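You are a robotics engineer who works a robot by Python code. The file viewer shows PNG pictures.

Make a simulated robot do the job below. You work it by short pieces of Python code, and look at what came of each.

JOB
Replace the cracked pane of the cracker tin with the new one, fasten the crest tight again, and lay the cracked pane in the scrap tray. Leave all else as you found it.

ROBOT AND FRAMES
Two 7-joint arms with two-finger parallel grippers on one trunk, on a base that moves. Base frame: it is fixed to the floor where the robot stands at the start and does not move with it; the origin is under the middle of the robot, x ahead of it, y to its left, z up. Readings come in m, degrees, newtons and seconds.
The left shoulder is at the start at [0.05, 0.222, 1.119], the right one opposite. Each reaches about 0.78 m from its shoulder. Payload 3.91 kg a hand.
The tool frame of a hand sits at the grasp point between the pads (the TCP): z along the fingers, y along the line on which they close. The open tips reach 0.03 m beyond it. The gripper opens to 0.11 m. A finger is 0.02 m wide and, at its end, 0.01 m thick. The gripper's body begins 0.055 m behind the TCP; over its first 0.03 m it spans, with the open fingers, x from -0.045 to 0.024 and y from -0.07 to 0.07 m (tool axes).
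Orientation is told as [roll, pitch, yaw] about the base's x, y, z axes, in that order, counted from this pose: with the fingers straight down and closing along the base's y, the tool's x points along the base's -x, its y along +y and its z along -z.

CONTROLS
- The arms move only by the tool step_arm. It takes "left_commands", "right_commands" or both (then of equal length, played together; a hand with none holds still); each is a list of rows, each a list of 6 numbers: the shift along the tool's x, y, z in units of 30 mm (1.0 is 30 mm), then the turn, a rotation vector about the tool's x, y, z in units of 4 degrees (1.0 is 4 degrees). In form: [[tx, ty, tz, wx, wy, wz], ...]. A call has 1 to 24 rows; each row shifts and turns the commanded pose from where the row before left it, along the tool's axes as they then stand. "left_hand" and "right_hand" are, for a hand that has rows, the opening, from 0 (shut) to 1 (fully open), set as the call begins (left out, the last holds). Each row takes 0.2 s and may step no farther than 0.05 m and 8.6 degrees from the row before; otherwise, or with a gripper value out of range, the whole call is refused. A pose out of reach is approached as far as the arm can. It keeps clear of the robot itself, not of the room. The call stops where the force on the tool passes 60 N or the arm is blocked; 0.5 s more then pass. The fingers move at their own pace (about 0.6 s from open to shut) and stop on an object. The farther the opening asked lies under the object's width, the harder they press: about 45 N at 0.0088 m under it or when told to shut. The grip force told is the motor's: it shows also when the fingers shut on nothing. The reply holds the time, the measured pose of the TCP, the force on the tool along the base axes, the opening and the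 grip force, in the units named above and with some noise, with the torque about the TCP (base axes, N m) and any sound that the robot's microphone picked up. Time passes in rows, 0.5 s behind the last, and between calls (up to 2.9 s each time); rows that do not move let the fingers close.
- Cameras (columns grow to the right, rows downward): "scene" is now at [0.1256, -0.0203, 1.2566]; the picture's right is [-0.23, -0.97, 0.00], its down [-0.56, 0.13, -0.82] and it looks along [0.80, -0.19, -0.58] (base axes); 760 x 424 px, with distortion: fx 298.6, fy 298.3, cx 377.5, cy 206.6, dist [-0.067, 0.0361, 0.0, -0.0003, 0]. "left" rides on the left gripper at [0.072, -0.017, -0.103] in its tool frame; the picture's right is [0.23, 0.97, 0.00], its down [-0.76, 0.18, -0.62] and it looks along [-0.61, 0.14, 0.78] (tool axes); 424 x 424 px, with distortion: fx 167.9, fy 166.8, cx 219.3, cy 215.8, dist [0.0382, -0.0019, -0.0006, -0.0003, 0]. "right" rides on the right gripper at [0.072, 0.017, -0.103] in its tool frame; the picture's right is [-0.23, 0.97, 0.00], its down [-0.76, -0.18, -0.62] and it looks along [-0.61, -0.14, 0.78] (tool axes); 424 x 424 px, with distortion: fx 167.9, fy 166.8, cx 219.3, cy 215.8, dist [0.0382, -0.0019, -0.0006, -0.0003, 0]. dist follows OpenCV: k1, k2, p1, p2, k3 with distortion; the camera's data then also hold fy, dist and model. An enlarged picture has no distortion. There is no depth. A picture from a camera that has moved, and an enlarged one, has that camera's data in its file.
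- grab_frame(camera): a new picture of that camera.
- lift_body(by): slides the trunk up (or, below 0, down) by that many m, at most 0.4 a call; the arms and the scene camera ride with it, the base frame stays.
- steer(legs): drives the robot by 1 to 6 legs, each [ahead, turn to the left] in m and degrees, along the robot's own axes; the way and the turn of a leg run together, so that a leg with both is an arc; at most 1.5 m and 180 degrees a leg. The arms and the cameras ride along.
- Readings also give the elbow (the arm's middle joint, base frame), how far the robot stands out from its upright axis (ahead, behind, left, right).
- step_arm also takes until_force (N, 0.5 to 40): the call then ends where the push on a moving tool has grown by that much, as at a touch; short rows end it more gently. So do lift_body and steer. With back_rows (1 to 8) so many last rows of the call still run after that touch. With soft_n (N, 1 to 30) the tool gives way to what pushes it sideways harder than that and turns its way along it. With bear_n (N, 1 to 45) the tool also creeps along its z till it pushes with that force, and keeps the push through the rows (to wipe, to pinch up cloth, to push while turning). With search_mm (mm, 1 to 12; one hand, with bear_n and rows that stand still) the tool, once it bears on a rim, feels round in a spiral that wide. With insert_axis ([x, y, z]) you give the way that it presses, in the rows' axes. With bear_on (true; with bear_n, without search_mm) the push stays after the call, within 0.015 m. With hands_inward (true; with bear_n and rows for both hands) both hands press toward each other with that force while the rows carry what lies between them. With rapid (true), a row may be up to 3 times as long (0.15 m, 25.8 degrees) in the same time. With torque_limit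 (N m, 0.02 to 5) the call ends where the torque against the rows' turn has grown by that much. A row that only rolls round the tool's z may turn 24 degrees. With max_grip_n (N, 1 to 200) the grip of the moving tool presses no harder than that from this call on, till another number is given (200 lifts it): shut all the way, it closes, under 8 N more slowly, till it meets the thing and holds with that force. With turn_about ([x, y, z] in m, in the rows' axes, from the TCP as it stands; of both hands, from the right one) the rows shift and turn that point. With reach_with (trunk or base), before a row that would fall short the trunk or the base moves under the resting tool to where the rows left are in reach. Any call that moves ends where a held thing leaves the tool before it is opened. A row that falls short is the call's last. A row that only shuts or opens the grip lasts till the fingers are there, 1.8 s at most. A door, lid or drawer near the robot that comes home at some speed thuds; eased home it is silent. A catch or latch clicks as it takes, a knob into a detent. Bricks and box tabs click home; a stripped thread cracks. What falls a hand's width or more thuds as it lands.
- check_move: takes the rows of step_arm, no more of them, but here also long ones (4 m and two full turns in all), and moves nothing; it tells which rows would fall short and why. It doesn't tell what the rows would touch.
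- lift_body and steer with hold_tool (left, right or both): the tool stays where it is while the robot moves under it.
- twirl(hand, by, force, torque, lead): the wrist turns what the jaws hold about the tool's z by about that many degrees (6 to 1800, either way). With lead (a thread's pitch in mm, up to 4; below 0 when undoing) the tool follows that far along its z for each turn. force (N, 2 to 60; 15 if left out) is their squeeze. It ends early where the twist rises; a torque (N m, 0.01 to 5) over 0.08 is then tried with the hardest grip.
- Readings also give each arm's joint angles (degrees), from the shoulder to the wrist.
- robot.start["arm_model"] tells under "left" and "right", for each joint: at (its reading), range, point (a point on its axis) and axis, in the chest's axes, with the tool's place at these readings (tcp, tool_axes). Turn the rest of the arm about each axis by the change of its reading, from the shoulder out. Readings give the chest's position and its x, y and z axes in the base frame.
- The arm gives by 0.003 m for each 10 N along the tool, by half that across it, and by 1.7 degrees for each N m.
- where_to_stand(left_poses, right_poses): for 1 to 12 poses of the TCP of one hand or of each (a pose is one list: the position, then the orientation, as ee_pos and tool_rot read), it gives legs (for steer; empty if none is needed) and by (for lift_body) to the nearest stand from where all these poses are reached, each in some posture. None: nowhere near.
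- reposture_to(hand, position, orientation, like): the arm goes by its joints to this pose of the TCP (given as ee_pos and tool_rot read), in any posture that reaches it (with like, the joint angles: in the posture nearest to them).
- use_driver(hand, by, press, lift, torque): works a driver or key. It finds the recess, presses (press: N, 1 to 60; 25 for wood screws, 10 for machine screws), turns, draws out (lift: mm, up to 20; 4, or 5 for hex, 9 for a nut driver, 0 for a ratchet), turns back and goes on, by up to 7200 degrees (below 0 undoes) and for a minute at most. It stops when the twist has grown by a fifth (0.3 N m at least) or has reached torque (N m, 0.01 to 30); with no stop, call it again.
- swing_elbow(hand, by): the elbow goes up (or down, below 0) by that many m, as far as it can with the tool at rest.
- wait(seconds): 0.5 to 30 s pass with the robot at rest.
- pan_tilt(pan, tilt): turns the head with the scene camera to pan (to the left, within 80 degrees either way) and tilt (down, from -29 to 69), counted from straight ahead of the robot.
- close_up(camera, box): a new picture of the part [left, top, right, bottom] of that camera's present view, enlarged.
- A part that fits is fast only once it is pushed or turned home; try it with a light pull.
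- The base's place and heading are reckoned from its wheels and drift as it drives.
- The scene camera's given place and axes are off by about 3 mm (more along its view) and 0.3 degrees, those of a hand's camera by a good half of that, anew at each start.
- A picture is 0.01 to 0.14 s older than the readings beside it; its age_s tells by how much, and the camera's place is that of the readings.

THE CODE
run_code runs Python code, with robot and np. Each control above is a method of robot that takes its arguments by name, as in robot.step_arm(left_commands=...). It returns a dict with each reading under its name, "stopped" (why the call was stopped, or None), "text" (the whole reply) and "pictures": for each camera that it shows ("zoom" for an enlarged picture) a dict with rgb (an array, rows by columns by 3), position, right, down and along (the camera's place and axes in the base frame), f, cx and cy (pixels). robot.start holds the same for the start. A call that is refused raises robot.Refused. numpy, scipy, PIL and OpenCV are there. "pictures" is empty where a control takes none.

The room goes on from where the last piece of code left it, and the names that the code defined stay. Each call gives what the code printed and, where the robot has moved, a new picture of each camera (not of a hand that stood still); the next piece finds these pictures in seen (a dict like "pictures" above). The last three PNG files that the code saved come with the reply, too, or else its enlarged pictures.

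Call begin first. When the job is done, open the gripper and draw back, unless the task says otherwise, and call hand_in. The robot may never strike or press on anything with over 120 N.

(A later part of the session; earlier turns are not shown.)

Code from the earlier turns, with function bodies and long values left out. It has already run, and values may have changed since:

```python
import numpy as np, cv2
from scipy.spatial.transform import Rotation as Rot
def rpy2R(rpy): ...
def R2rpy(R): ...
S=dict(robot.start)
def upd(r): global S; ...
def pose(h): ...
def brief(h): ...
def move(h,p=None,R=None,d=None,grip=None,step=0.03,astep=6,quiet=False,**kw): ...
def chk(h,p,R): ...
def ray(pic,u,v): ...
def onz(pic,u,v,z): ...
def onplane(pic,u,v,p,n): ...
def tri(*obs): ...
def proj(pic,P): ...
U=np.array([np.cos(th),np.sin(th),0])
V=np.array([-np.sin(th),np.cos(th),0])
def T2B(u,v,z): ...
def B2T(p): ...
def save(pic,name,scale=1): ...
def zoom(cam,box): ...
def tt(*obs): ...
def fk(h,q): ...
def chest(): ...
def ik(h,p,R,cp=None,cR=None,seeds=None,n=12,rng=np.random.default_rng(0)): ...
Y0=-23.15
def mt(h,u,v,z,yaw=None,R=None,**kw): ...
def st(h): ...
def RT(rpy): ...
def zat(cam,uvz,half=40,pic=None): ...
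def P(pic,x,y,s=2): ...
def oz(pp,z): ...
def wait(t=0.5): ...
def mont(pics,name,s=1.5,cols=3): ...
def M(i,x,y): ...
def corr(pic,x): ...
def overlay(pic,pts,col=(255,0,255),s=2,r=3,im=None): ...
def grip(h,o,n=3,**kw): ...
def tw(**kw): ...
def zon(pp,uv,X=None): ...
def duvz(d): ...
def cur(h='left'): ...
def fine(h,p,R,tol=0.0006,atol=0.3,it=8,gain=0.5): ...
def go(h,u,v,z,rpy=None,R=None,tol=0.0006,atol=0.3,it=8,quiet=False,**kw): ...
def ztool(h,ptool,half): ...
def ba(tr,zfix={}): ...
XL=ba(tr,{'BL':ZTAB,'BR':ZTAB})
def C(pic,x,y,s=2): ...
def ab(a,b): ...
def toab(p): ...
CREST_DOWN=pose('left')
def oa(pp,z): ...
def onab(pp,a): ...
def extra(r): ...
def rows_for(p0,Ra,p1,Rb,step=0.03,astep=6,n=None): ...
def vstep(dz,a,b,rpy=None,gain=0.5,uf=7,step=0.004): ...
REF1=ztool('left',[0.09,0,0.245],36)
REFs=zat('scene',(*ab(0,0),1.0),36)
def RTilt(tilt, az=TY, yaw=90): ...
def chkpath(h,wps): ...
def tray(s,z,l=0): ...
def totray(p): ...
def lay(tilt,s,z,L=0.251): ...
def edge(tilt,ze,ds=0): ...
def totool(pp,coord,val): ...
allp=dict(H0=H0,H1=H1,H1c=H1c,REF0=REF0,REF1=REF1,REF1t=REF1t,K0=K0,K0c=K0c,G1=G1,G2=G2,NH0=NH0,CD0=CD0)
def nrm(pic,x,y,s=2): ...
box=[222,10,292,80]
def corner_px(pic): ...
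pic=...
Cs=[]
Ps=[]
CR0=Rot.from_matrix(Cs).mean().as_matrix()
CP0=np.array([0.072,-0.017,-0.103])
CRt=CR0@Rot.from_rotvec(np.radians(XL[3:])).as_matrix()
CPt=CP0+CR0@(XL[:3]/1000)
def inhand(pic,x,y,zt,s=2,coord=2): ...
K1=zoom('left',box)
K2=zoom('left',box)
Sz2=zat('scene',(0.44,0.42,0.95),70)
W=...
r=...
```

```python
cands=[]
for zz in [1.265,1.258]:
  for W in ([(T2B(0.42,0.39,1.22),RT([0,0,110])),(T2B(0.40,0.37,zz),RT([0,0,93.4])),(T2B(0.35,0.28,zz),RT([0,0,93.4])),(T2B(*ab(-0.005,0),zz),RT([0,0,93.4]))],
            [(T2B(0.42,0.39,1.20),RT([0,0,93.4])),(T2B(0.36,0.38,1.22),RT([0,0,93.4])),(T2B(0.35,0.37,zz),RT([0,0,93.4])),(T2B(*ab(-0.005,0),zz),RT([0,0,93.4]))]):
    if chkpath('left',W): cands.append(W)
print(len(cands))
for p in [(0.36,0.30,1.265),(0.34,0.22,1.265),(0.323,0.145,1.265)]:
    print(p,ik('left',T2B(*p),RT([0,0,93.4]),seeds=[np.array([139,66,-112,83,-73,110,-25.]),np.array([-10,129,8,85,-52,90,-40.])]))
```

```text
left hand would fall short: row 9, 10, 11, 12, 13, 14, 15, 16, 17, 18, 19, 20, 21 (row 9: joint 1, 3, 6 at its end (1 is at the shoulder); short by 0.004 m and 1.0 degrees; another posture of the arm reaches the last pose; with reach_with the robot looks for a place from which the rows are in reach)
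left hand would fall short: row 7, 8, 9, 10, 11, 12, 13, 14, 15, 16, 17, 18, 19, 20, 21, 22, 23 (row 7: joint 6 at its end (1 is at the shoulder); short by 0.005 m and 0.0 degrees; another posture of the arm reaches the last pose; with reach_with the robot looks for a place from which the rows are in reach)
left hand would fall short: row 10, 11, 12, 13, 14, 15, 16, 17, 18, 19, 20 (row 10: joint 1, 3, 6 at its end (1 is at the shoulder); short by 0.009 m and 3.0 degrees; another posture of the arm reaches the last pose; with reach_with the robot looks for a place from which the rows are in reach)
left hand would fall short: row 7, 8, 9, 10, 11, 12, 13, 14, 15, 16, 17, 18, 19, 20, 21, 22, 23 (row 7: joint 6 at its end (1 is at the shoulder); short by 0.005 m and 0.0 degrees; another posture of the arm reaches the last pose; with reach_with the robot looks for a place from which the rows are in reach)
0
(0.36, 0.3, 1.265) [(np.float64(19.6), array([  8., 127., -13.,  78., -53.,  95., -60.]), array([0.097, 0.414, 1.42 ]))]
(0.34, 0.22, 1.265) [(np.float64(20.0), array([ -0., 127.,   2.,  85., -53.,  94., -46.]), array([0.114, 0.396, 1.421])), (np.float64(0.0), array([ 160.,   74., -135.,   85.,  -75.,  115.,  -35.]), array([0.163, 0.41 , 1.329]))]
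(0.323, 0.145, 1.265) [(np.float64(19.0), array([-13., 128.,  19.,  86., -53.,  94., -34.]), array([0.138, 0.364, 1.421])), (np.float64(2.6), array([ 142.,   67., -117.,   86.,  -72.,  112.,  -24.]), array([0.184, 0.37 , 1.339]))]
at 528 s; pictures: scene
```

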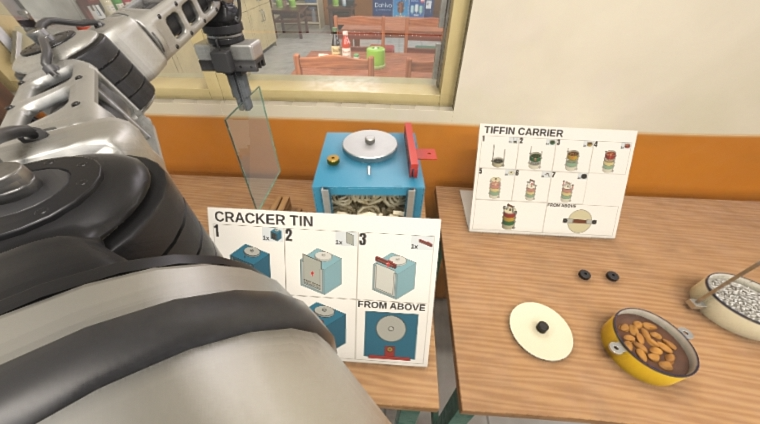

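```python
W=[(T2B(0.41,0.43,1.14),RT([0,0,150]))]
if chkpath('left',W):
    move('left',*W[0],step=0.012,astep=4,quiet=True); st('left')
    r=upd(robot.swing_elbow(hand='left',by=0.12)); st('left')
W=[(T2B(0.40,0.39,1.27),RT([0,0,110])),(T2B(0.35,0.33,1.272),RT([0,0,93.4])),(T2B(*ab(-0.005,0),1.27),RT([0,0,93.4]))]
chkpath('left',W)
```

```text
every row is in reach
left uvz [0.4102 0.4303 1.1411] rpyT [ -0.2  -0.2 150.3] F [ 0.   0.2 -3.3] T [-0.01 -0.01  0.01] gap 0.0027 grip 45.1 q [92.8, 95.0, -72.9, 62.7, -99.9, 107.6, -19.3] elb [0.13 0.46 1.25] stop None
left uvz [0.4109 0.4286 1.1409] rpyT [ -0.1  -0.2 150.3] F [-0.4  0.  -3.7] T [-0.02 -0.06  0.  ] gap 0.0027 grip 44.4 q [6.7, 116.2, -34.2, 62.5, -54.5, 81.1, -25.3] elb [0.12 0.43 1.37] stop None
every row is in reach
at 533 s; pictures: scene, left
```

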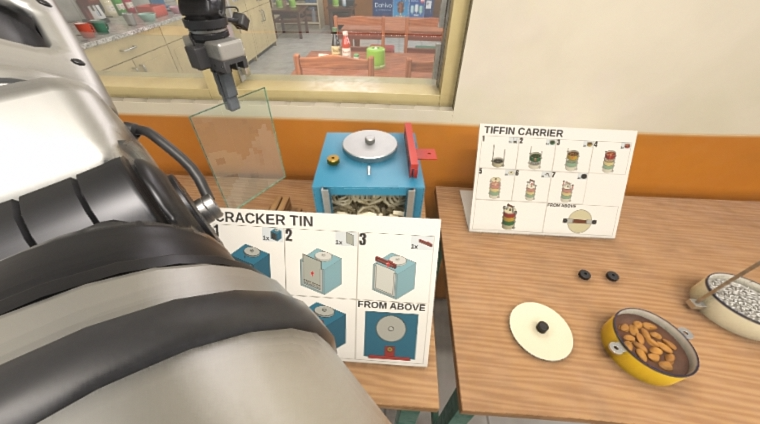

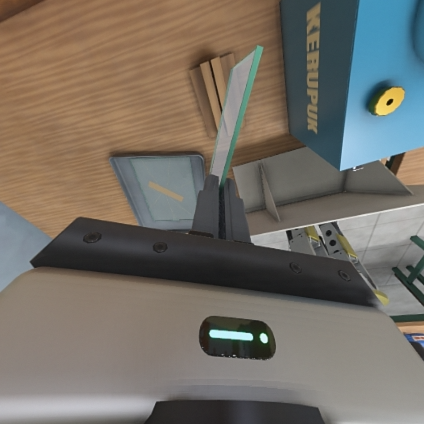

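```python
for w in W:
    r=move('left',*w,step=0.012,astep=4,quiet=True); st('left'); assert not r['stopped']
wait(1); st('left')
chkpath('left',[(T2B(*ab(-0.003,0),1.02),RT([0,0,93.4]))])
I0=zoom('left',[198,28,270,100]); save(I0,'a1.png',2)
Is=zat('scene',(*ab(0,0),1.0),36); save(Is,'a2.png',1.5)
```

```text
left uvz [0.4015 0.3915 1.2704] rpyT [  0.2   0.2 109.6] F [-0.2  0.2 -2.8] T [-0.01 -0.02  0.01] gap 0.0027 grip 44.4 q [1.5, 123.9, -15.5, 55.0, -54.6, 99.1, -63.3] elb [0.12 0.41 1.41] stop None
left uvz [0.3481 0.3305 1.271 ] rpyT [-0.1  0.  93.6] F [-0.   0.1 -3.1] T [ 0.01 -0.05  0.01] gap 0.0027 grip 45.3 q [15.1, 126.9, -17.8, 78.8, -55.3, 97.0, -61.8] elb [0.08 0.43 1.41] stop None
left uvz [0.321  0.1434 1.2681] rpyT [-0.1  0.  93.4] F [ 0.5  0.2 -3.3] T [ 0.04 -0.01 -0.01] gap 0.0027 grip 44.9 q [-10.5, 134.1, 11.2, 86.3, -46.9, 90.2, -37.4] elb [0.12 0.35 1.44] stop None
left uvz [0.321  0.1439 1.2681] rpyT [ 0.   0.  93.4] F [-0.2  0.1 -2.3] T [-0.02  0.01 -0.02] gap 0.0027 grip 45.4 q [-10.4, 134.0, 11.1, 86.3, -46.9, 90.2, -37.5] elb [0.12 0.35 1.44] stop None
every row is in reach
at 542 s; pictures: scene, left, a1.png, a2.png
```

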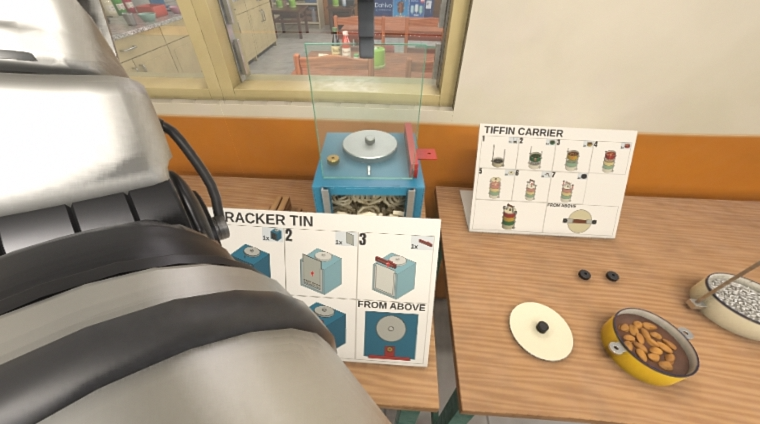

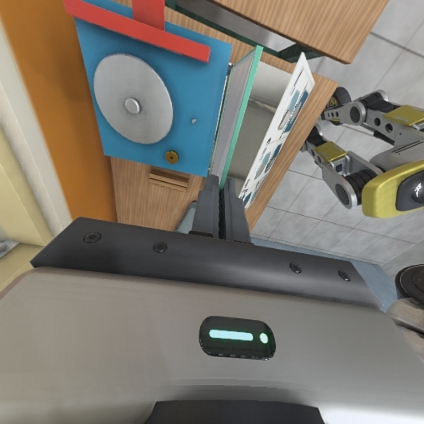

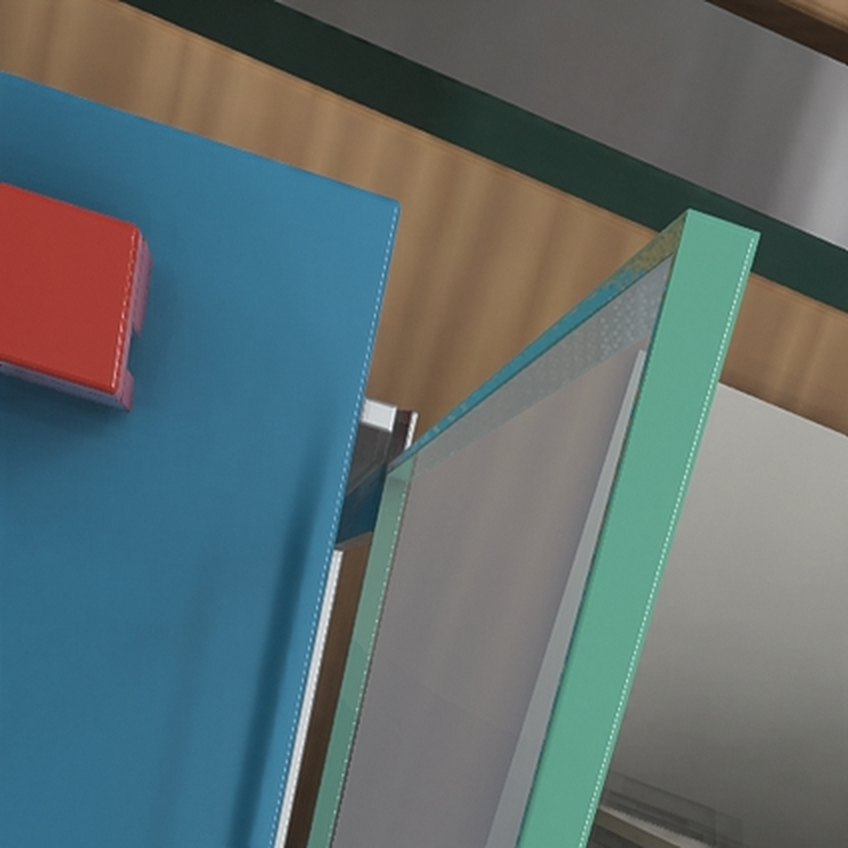

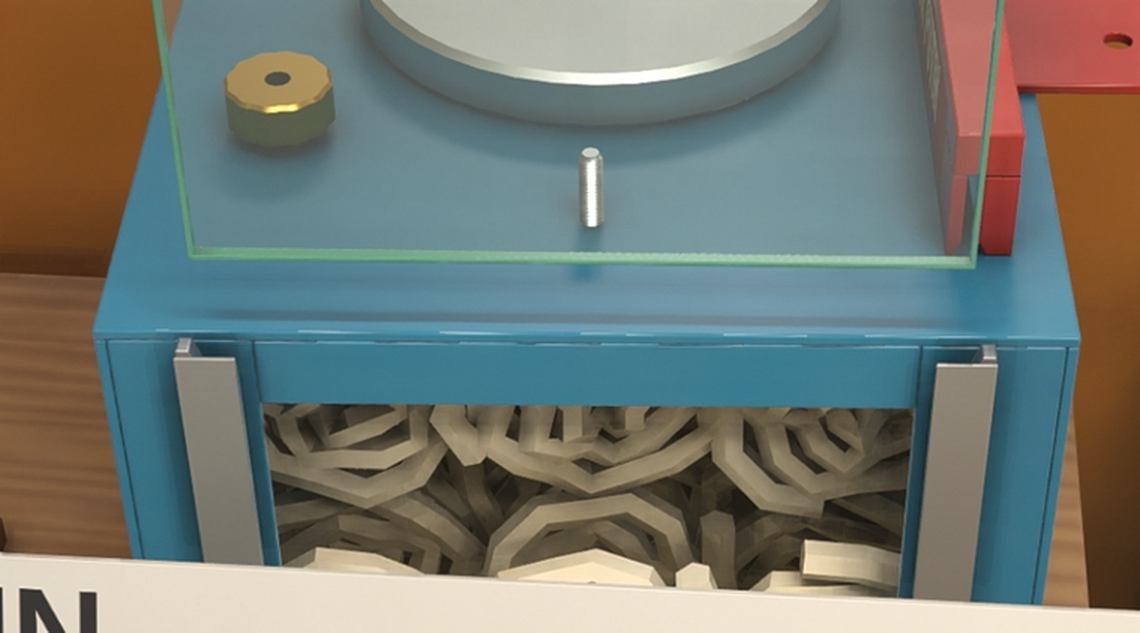

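```python
def tstep(d,w=(0,0,0),n=1,h='left',**kw):
    row=[float(x)/n/0.03 for x in d]+[float(x)/n/4 for x in w]
    r=upd(robot.step_arm(**{h+'_commands':[row]*n},**kw)); extra(r); return r
tstep([0,0,0.019],n=5); wait(1); st('left')
b1=[198,28,270,100]; b2=[178,110,250,182]
I1=zoom('left',b1); I2=zoom('left',b2); mont([I1,I2],'a1.png',2,2)
Is=zat('scene',(*ab(0,0),1.0),36); save(Is,'a2.png',1.5)
```

```text
left uvz [0.3219 0.1438 1.2507] rpyT [ 0.   0.  93.4] F [ 1.3 -0.7 -3.3] T [-0.03 -0.01 -0.02] gap 0.0027 grip 44.7 q [-10.8, 132.8, 10.2, 88.7, -48.0, 87.6, -36.5] elb [0.13 0.36 1.44] stop None
at 544 s; pictures: scene, left, a1.png, a2.png
```

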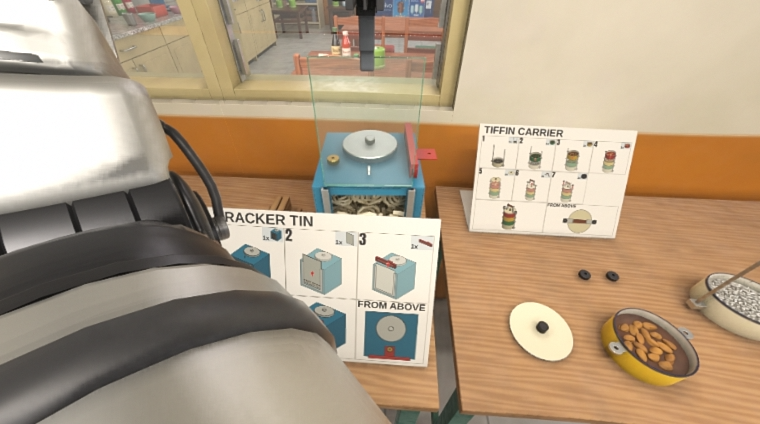

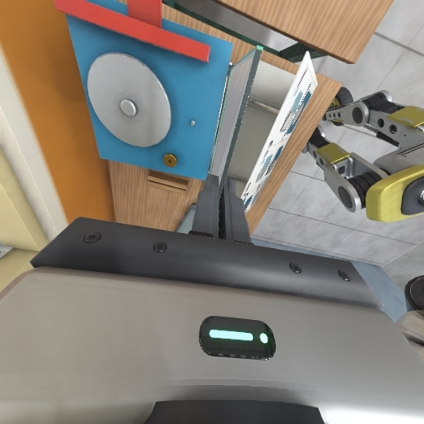

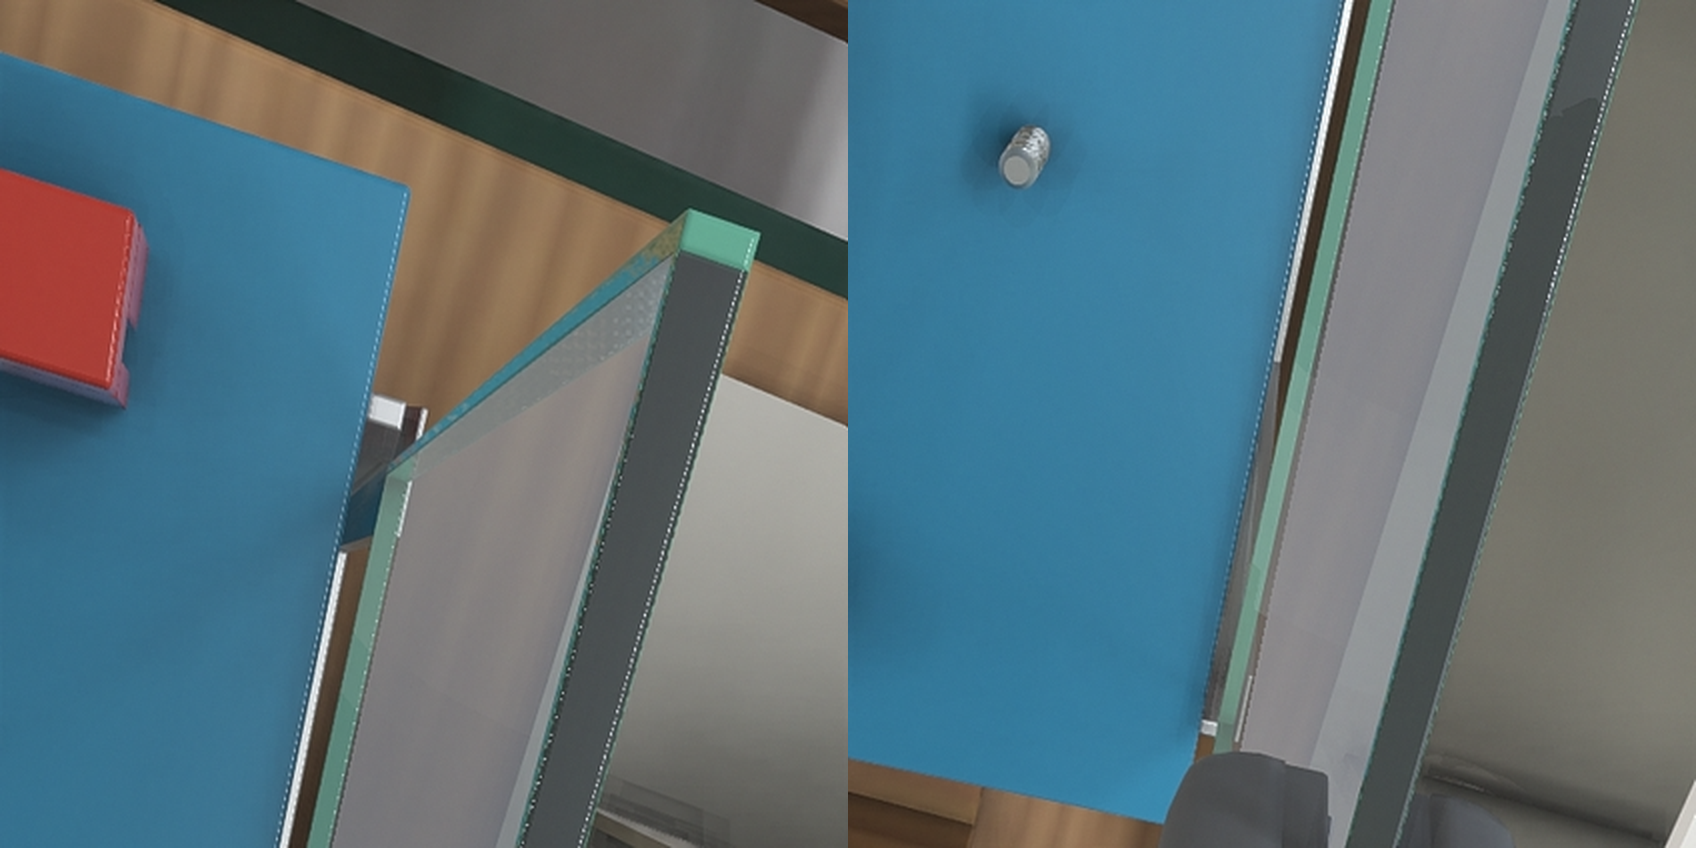

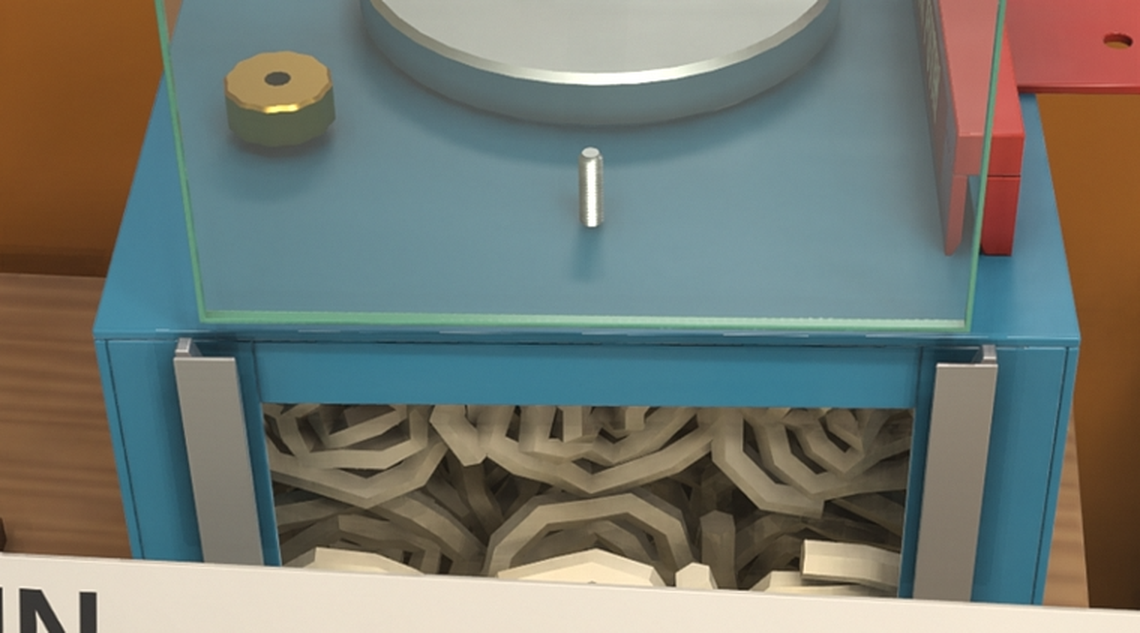

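```python
zt=0.260
print('tin edge',[inhand(I1,*q,zt) for q in [(410,187),(372,392),(281,846)]],[inhand(I2,x-848,y,zt) for x,y in [(1343,2),(1203,715)]])
print('block R',[inhand(I1,*q,zt+0.002) for q in [(373,393),(406,403),(368,419),(401,429)]],'lip',inhand(I1,420,408,zt+0.002))
print('block L',[inhand(I2,x-848,y,zt+0.002) for x,y in [(1202,719),(1217,722),(1200,732),(1215,735)]])
print('pane back edge',[inhand(I1,*q,0.252) for q in [(387,472),(308,846)]],[inhand(I2,x-848,y,0.252) for x,y in [(1370,2),(1220,720)]])
print('pane front edge',[inhand(I1,*q,0.252) for q in [(411,479),(331,846)]],[inhand(I2,x-848,y,0.252) for x,y in [(1391,2),(1236,723)]])
print('REF1 tin',[inhand(REF1,*q,0.260) for q in [(440,126),(402,332),(294,846)]],'block',inhand(REF1,397,358,0.262),'pane',inhand(REF1,400,412,0.252))
for nme,im,q in [('old',REFs,[(194,330),(961,335),(169,364),(993,374)]),('new',Is,[(201,322),(969,330),(174,356),(997,364)])]:
    print(nme,[onab(P(im,*q[i],1.5),[-0.004,-0.004,-0.008,-0.008][i]) for i in range(4)])
```

```text
tin edge [array([ 0.1159, -0.0053,  0.26  ]), array([ 0.0958, -0.0049,  0.26  ]), array([ 0.0433, -0.0047,  0.26  ])] [array([ 0.0314, -0.0052,  0.26  ]), array([-0.0897, -0.0044,  0.26  ])]
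block R [array([ 0.0959, -0.0047,  0.262 ]), array([ 0.0959, -0.    ,  0.262 ]), array([ 0.0931, -0.0046,  0.262 ]), array([0.0932, 0.    , 0.262 ])] lip [0.0958 0.002  0.262 ]
block L [array([-0.0914, -0.0043,  0.262 ]), array([-0.0913, -0.0014,  0.262 ]), array([-0.0941, -0.0042,  0.262 ]), array([-0.0941, -0.0012,  0.262 ])]
pane back edge [array([ 0.088, -0.001,  0.252]), array([ 0.0449, -0.0011,  0.252 ])] [array([ 0.0332, -0.0014,  0.252 ]), array([-0.0864, -0.0013,  0.252 ])]
pane front edge [array([0.088 , 0.0023, 0.252 ]), array([0.0456, 0.0022, 0.252 ])] [array([0.034 , 0.0018, 0.252 ]), array([-0.0863,  0.0018,  0.252 ])]
REF1 tin [array([ 0.117 , -0.0032,  0.26  ]), array([ 0.0968, -0.0026,  0.26  ]), array([ 0.0363, -0.0028,  0.26  ])] block [ 0.0942 -0.0024  0.262 ] pane [ 0.0884 -0.0009  0.252 ]
old [array([-0.004 ,  0.0846,  1.0022]), array([-0.004 , -0.0906,  1.0013]), array([-0.008 ,  0.0906,  0.9955]), array([-0.008 , -0.0982,  0.9932])]
new [array([-0.004 ,  0.0862,  1.0019]), array([-0.004 , -0.0893,  1.0004]), array([-0.008 ,  0.0926,  0.9951]), array([-0.008 , -0.0959,  0.9937])]
at 544 s; pictures: none, as the robot has not moved
```

```python
tstep([0,-0.0022,0.005],n=2); wait(1); st('left')
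I1=zoom('left',b1); I2=zoom('left',b2); mont([I1,I2],'a1.png',2,2)
Is=zat('scene',(*ab(0,0),1.0),36); save(Is,'a2.png',1.5)
```

```text
left uvz [0.3232 0.1428 1.2461] rpyT [ 0.   0.  93.4] F [-0.8  0.4 -2.9] T [-0.03 -0.01  0.  ] gap 0.0027 grip 45.3 q [-11.2, 132.5, 10.0, 88.9, -48.4, 86.9, -36.5] elb [0.13 0.35 1.44] stop None
at 546 s; pictures: scene, left, a1.png, a2.png
```

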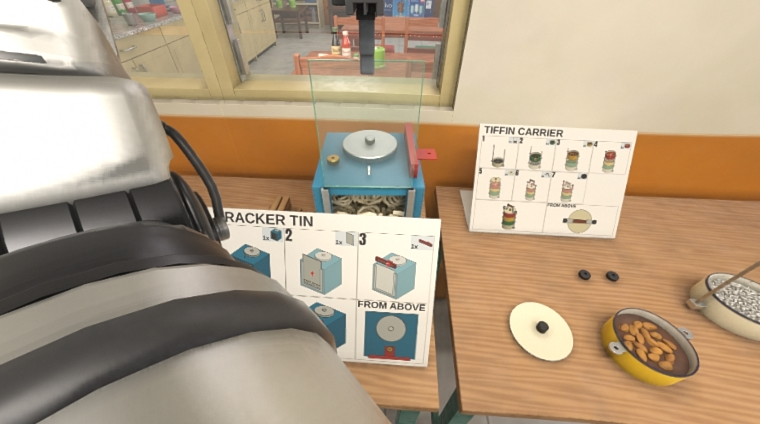

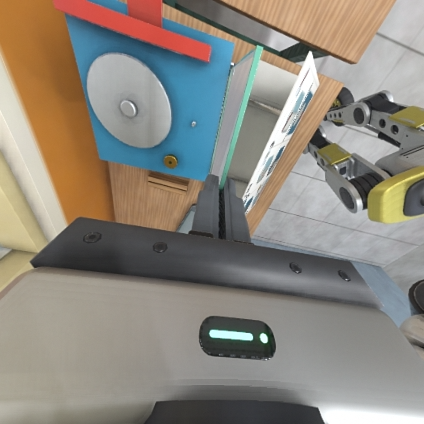

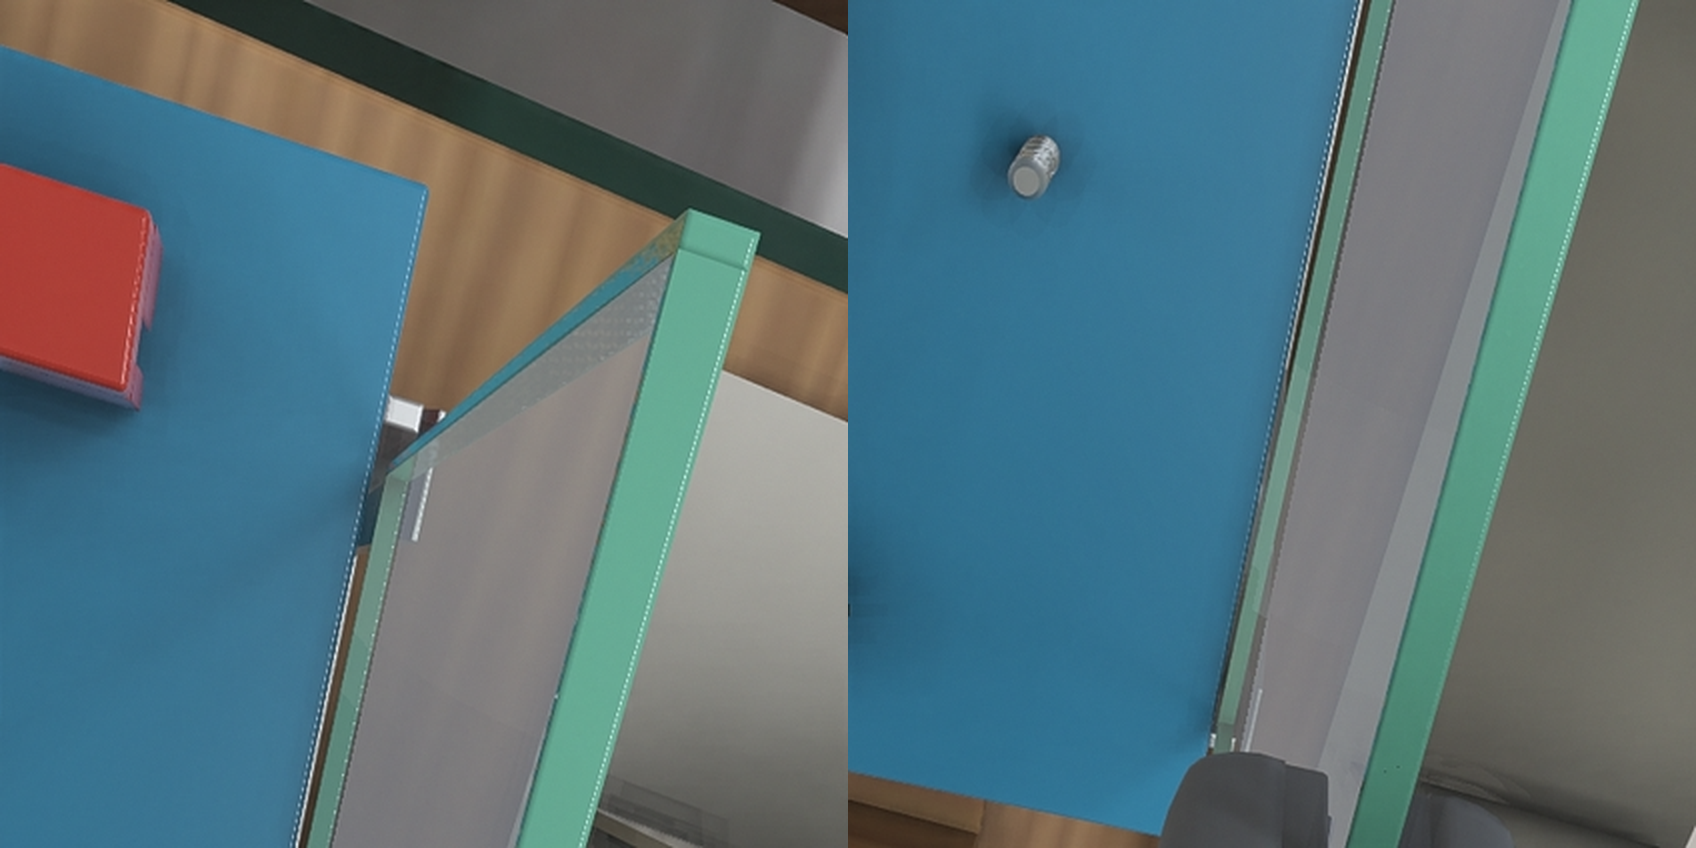

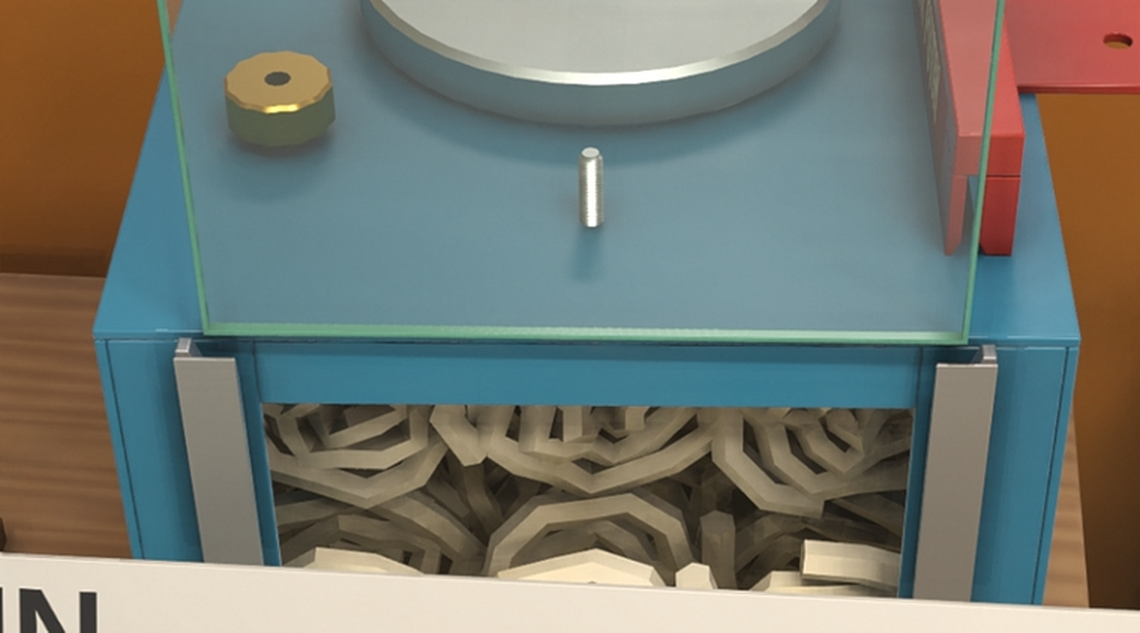

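```python
def rep():
    wait(0.8); F=np.array(S['left_mean force']);Tq=np.array(S['left_wrist_torque']); p,Rm=pose('left')
    print('abz',toab(cur()),'rpy',np.round(R2rpy(Rot.from_euler('z',-Y0,degrees=True).as_matrix()@Rm),1),'F',np.round([F@U,F@V,F[2]],1),'T',np.round([Tq@U,Tq@V,Tq[2]],2),'gap',S['left_finger_gap'],'q',np.round(S['left_joint angles']))
    return F
r=tstep([0,0,0.022],n=16,until_force=3); rep()
I1=zoom('left',b1); I2=zoom('left',b2); mont([I1,I2],'a1.png',2,2)
Is=zat('scene',(*ab(0,0),1.0),36); save(Is,'a2.png',1.5)
```

```text
abz [-0.0027 -0.0014  1.2241] rpy [-0.1  0.  93.4] F [-0.3  0.1 -3.1] T [-0.01 -0.01  0.02] gap 0.0027 q [-12. 131.   9.  92. -50.  84. -35.]
at 550 s; pictures: scene, left, a1.png, a2.png
```

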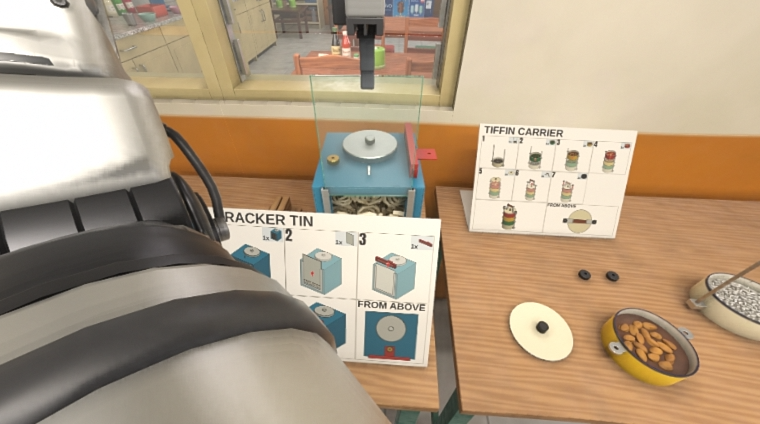

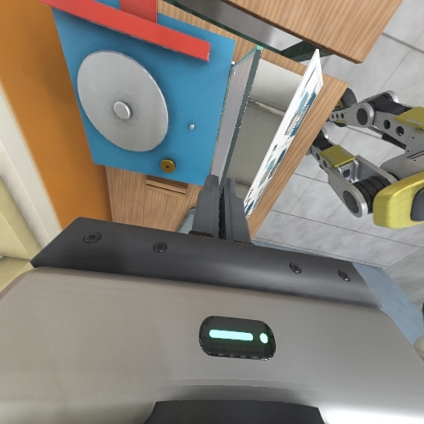

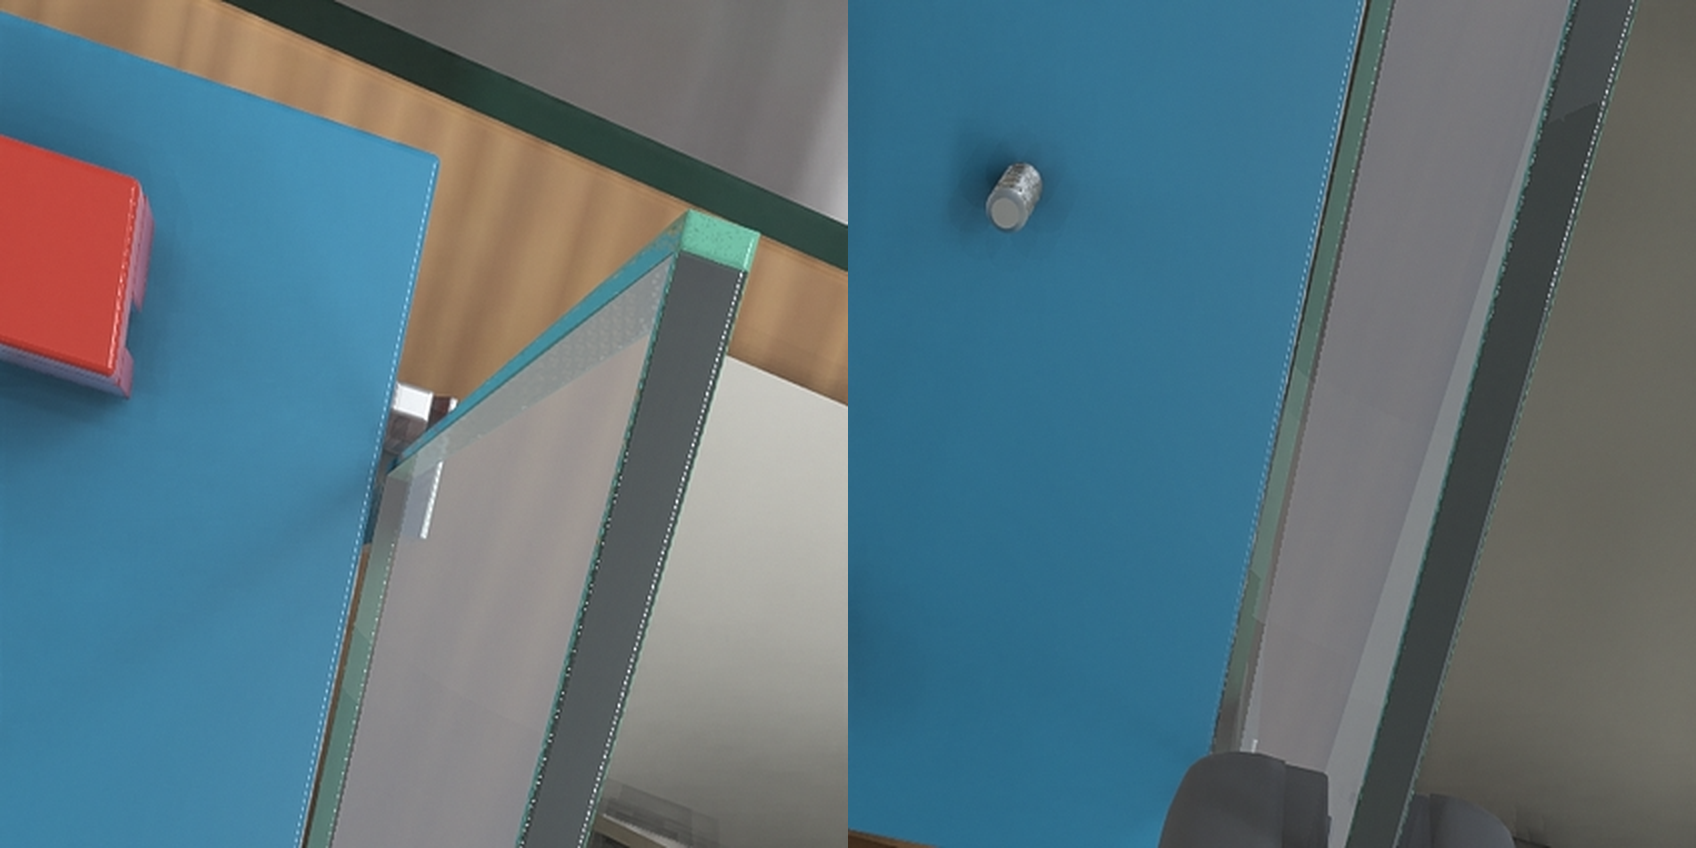

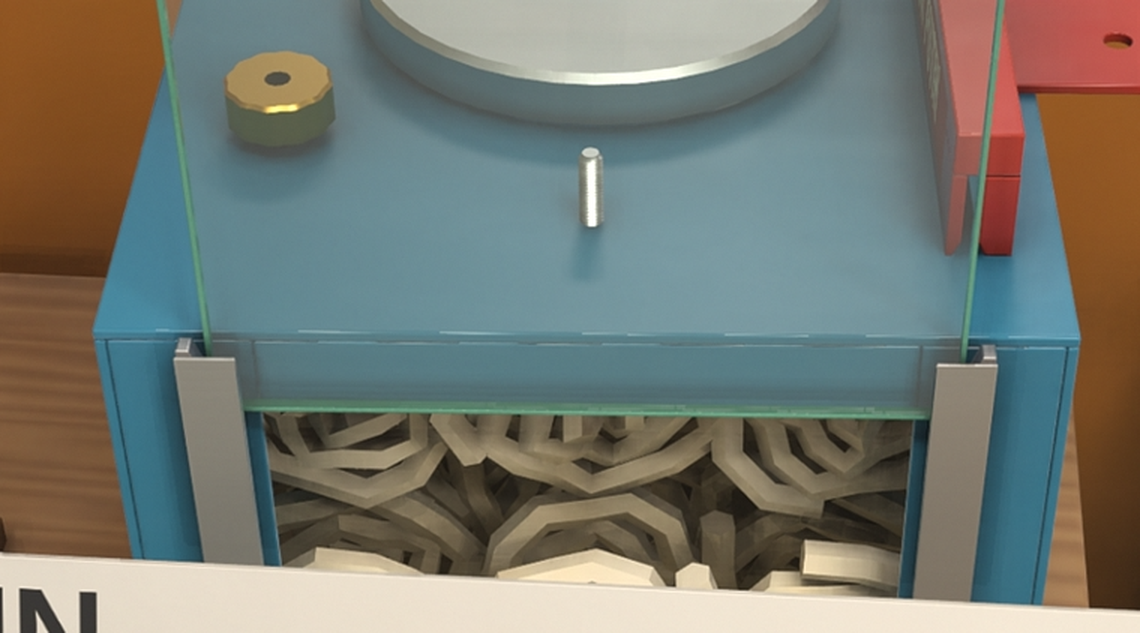

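```python
for i in range(6):
    r=tstep([0,0,0.031],n=8,until_force=4); F=rep()
    if r['stopped'] or np.linalg.norm(F[:2])>2.5: break
Is=zat('scene',(*ab(0,0),1.0),36); save(Is,'a2.png',1.5)
```

```text
abz [-0.0023 -0.0005  1.1924] rpy [ 0.   0.  93.4] F [-0.3 -0.4 -3.3] T [0.01 0.04 0.02] gap 0.0027 q [-13. 129.   7.  95. -52.  79. -34.]
abz [-0.0024 -0.0014  1.162 ] rpy [ 0.   0.  93.4] F [ 0. -0. -3.] T [0.03 0.01 0.03] gap 0.0027 q [-15. 128.   6.  97. -55.  75. -33.]
abz [-0.0016 -0.001   1.1287] rpy [ 0.   0.  93.4] F [-0.  0. -3.] T [-0.03 -0.01  0.01] gap 0.0027 q [-18. 126.   5.  99. -57.  71. -31.]
abz [-0.002  -0.0002  1.0971] rpy [-0.1  0.  93.4] F [ 0.4  0.  -3. ] T [ 0.04 -0.06  0.02] gap 0.0027 q [-22. 125.   4. 101. -59.  66. -30.]
abz [-0.0011 -0.0015  1.0662] rpy [ 0.   0.  93.4] F [ 0.2  0.  -3.5] T [-0.05 -0.01  0.  ] gap 0.0027 q [-26. 124.   4. 101. -62.  62. -29.]
abz [-0.003  -0.0007  1.0357] rpy [-0.1  0.  93.5] F [ 0.2  0.3 -3.5] T [-0.01 -0.06  0.04] gap 0.0027 q [-31. 124.   4. 102. -64.  57. -28.]
at 568 s; pictures: scene, left, a2.png
```

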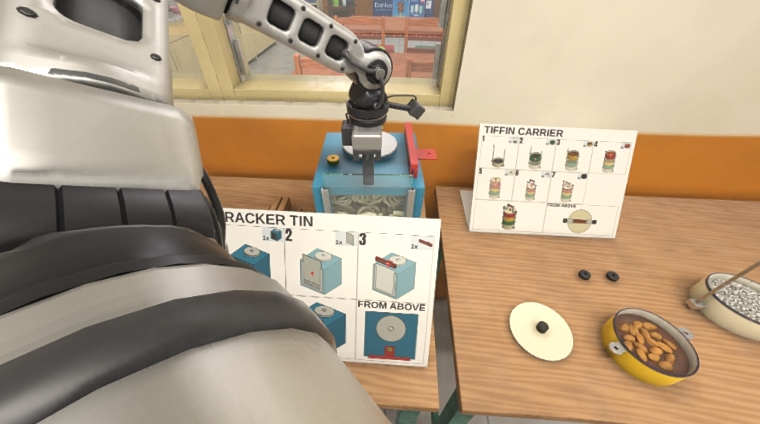

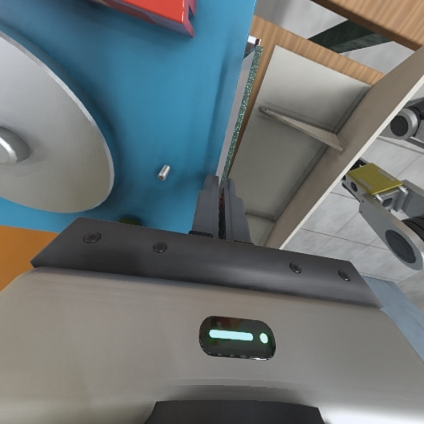

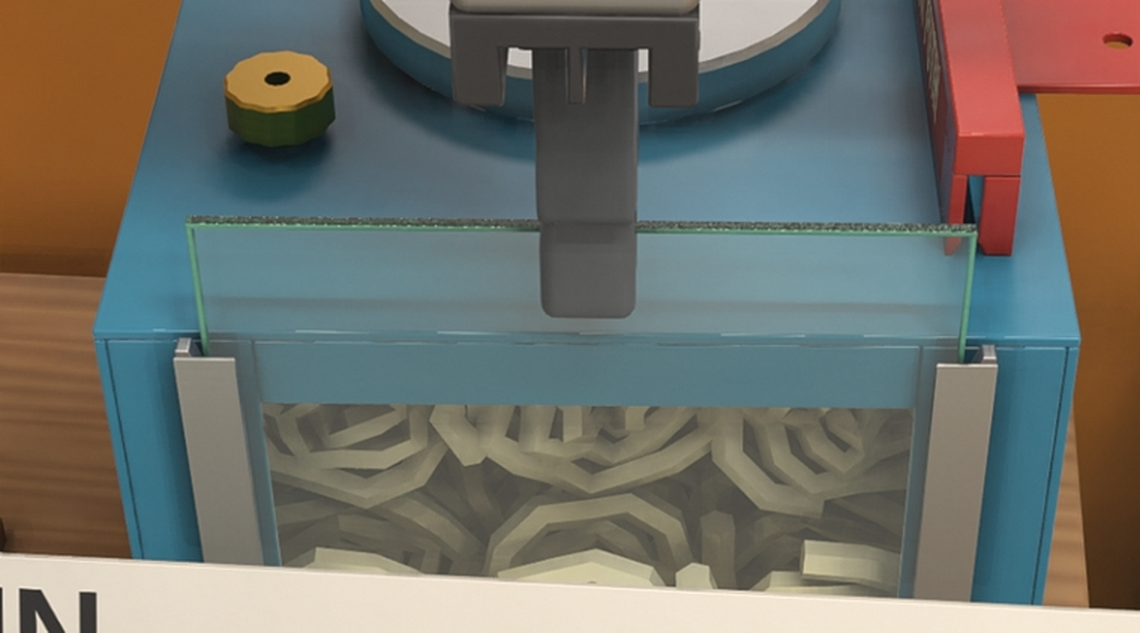

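```python
r=tstep([0,0,0.016],n=16,until_force=3); F=rep()
for i in range(4):
    if F[2]>-1.0: break
    tstep([0,0,0.001]); F=rep()
Is=zat('scene',(*ab(0,0),0.99),36); save(Is,'a2.png',1.5)
```

```text
{'stopped in row 15 (left hand)': "the force on the tool changed by as much as was asked; the commanded pose now lies on the row's line, as far along as the tool got"}
abz [-0.0021 -0.001   1.0261] rpy [ 0.   0.  93.4] F [-0.1  0.2 -3.4] T [ 0.03 -0.04  0.01] gap 0.0027 q [-33. 124.   5. 101. -64.  56. -28.]
abz [-0.0009  0.0003  1.025 ] rpy [ 0.   0.  93.4] F [ 0.1 -0.  -3.2] T [0.01 0.04 0.01] gap 0.0027 q [-33. 124.   5. 101. -64.  56. -28.]
abz [-0.0023 -0.0009  1.0244] rpy [-0.1  0.1 93.4] F [ 0.6 -0.2 -1.3] T [ 0.01 -0.03  0.05] gap 0.0027 q [-33. 124.   5. 101. -64.  55. -28.]
abz [-0.0023 -0.0008  1.0244] rpy [-0.1  0.1 93.4] F [-0.1  0.4  0.2] T [ 0.01 -0.02  0.04] gap 0.0027 q [-33. 124.   5. 101. -64.  55. -28.]
at 575 s; pictures: scene, left, a2.png
```

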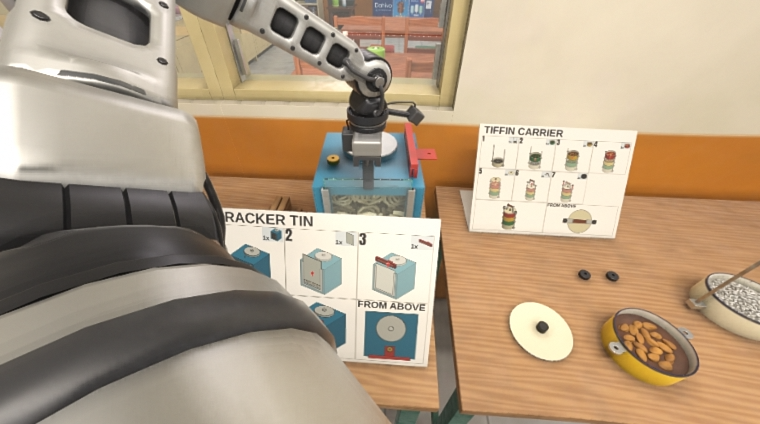

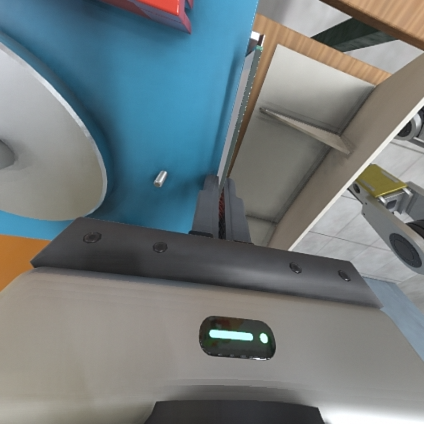

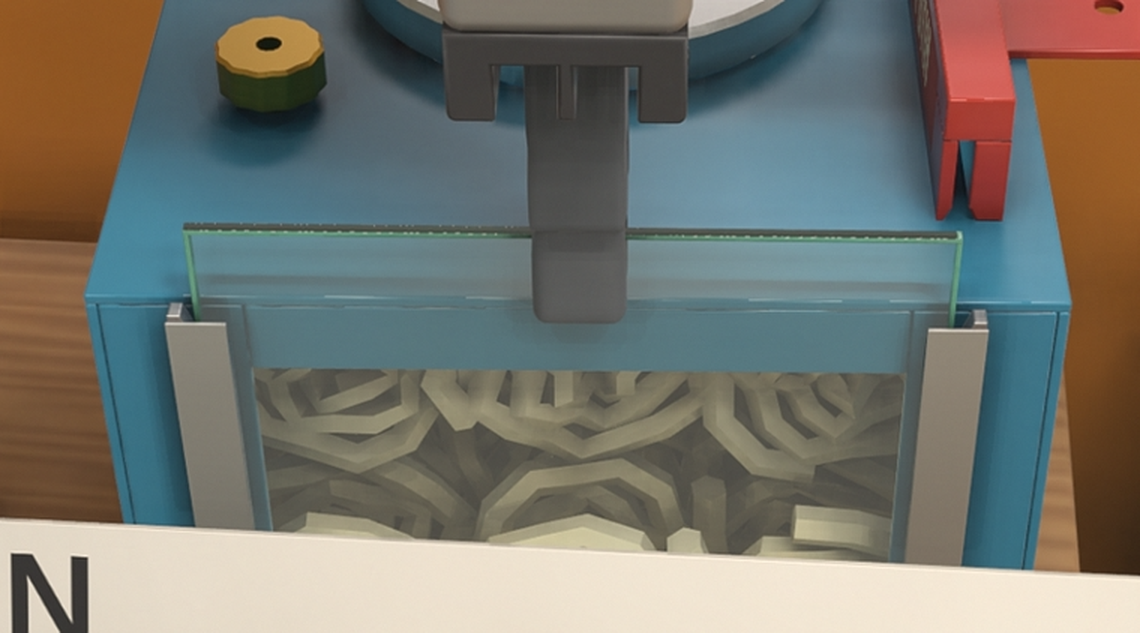

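```python
grip('left',0.028/0.11,n=4); rep()
tstep([0,0,-0.075],n=8)
r=upd(robot.swing_elbow(hand='left',by=-0.06)); st('left')
pc,Rc=CREST_DOWN; pc=pc+duvz([-0.0008,0.0018,0])
W=[(pc+[0,0,0.06],Rc),(pc,Rc)]
if chkpath('left',W):
    move('left',*W[0],step=0.02,quiet=True); wait(1); st('left')
PN=zat('left',(0.40,0.06,1.0),110); save(PN,'a1.png',2)
Is=zat('scene',(*ab(0.05,-0.03),1.0),40); save(Is,'a2.png',1.5)
```

```text
abz [-0.0018 -0.0007  1.0236] rpy [-0.1  0.1 93.4] F [-0.1 -0.1  0.2] T [-0.01  0.01  0.  ] gap 0.0289 q [-34. 124.   5. 101. -64.  55. -28.]
left uvz [0.3247 0.1445 1.098 ] rpyT [-0.1  0.1 93.4] F [-0.4  0.5  0.6] T [ 0.01 -0.03  0.01] gap 0.0289 grip 0.0 q [-28.2, 111.6, 21.9, 100.8, -72.7, 79.0, -24.0] elb [0.17 0.39 1.33] stop None
every row is in reach
left uvz [0.4529 0.0597 1.0936] rpyT [0.1 0.  3.8] F [-0.7  0.3 -0.3] T [-0.01  0.03  0.01] gap 0.0289 grip 0.1 q [-66.9, 137.5, 43.2, 47.1, -56.5, 80.9, -137.3] elb [0.22 0.23 1.32] stop None
at 585 s; pictures: scene, left, a1.png, a2.png
```

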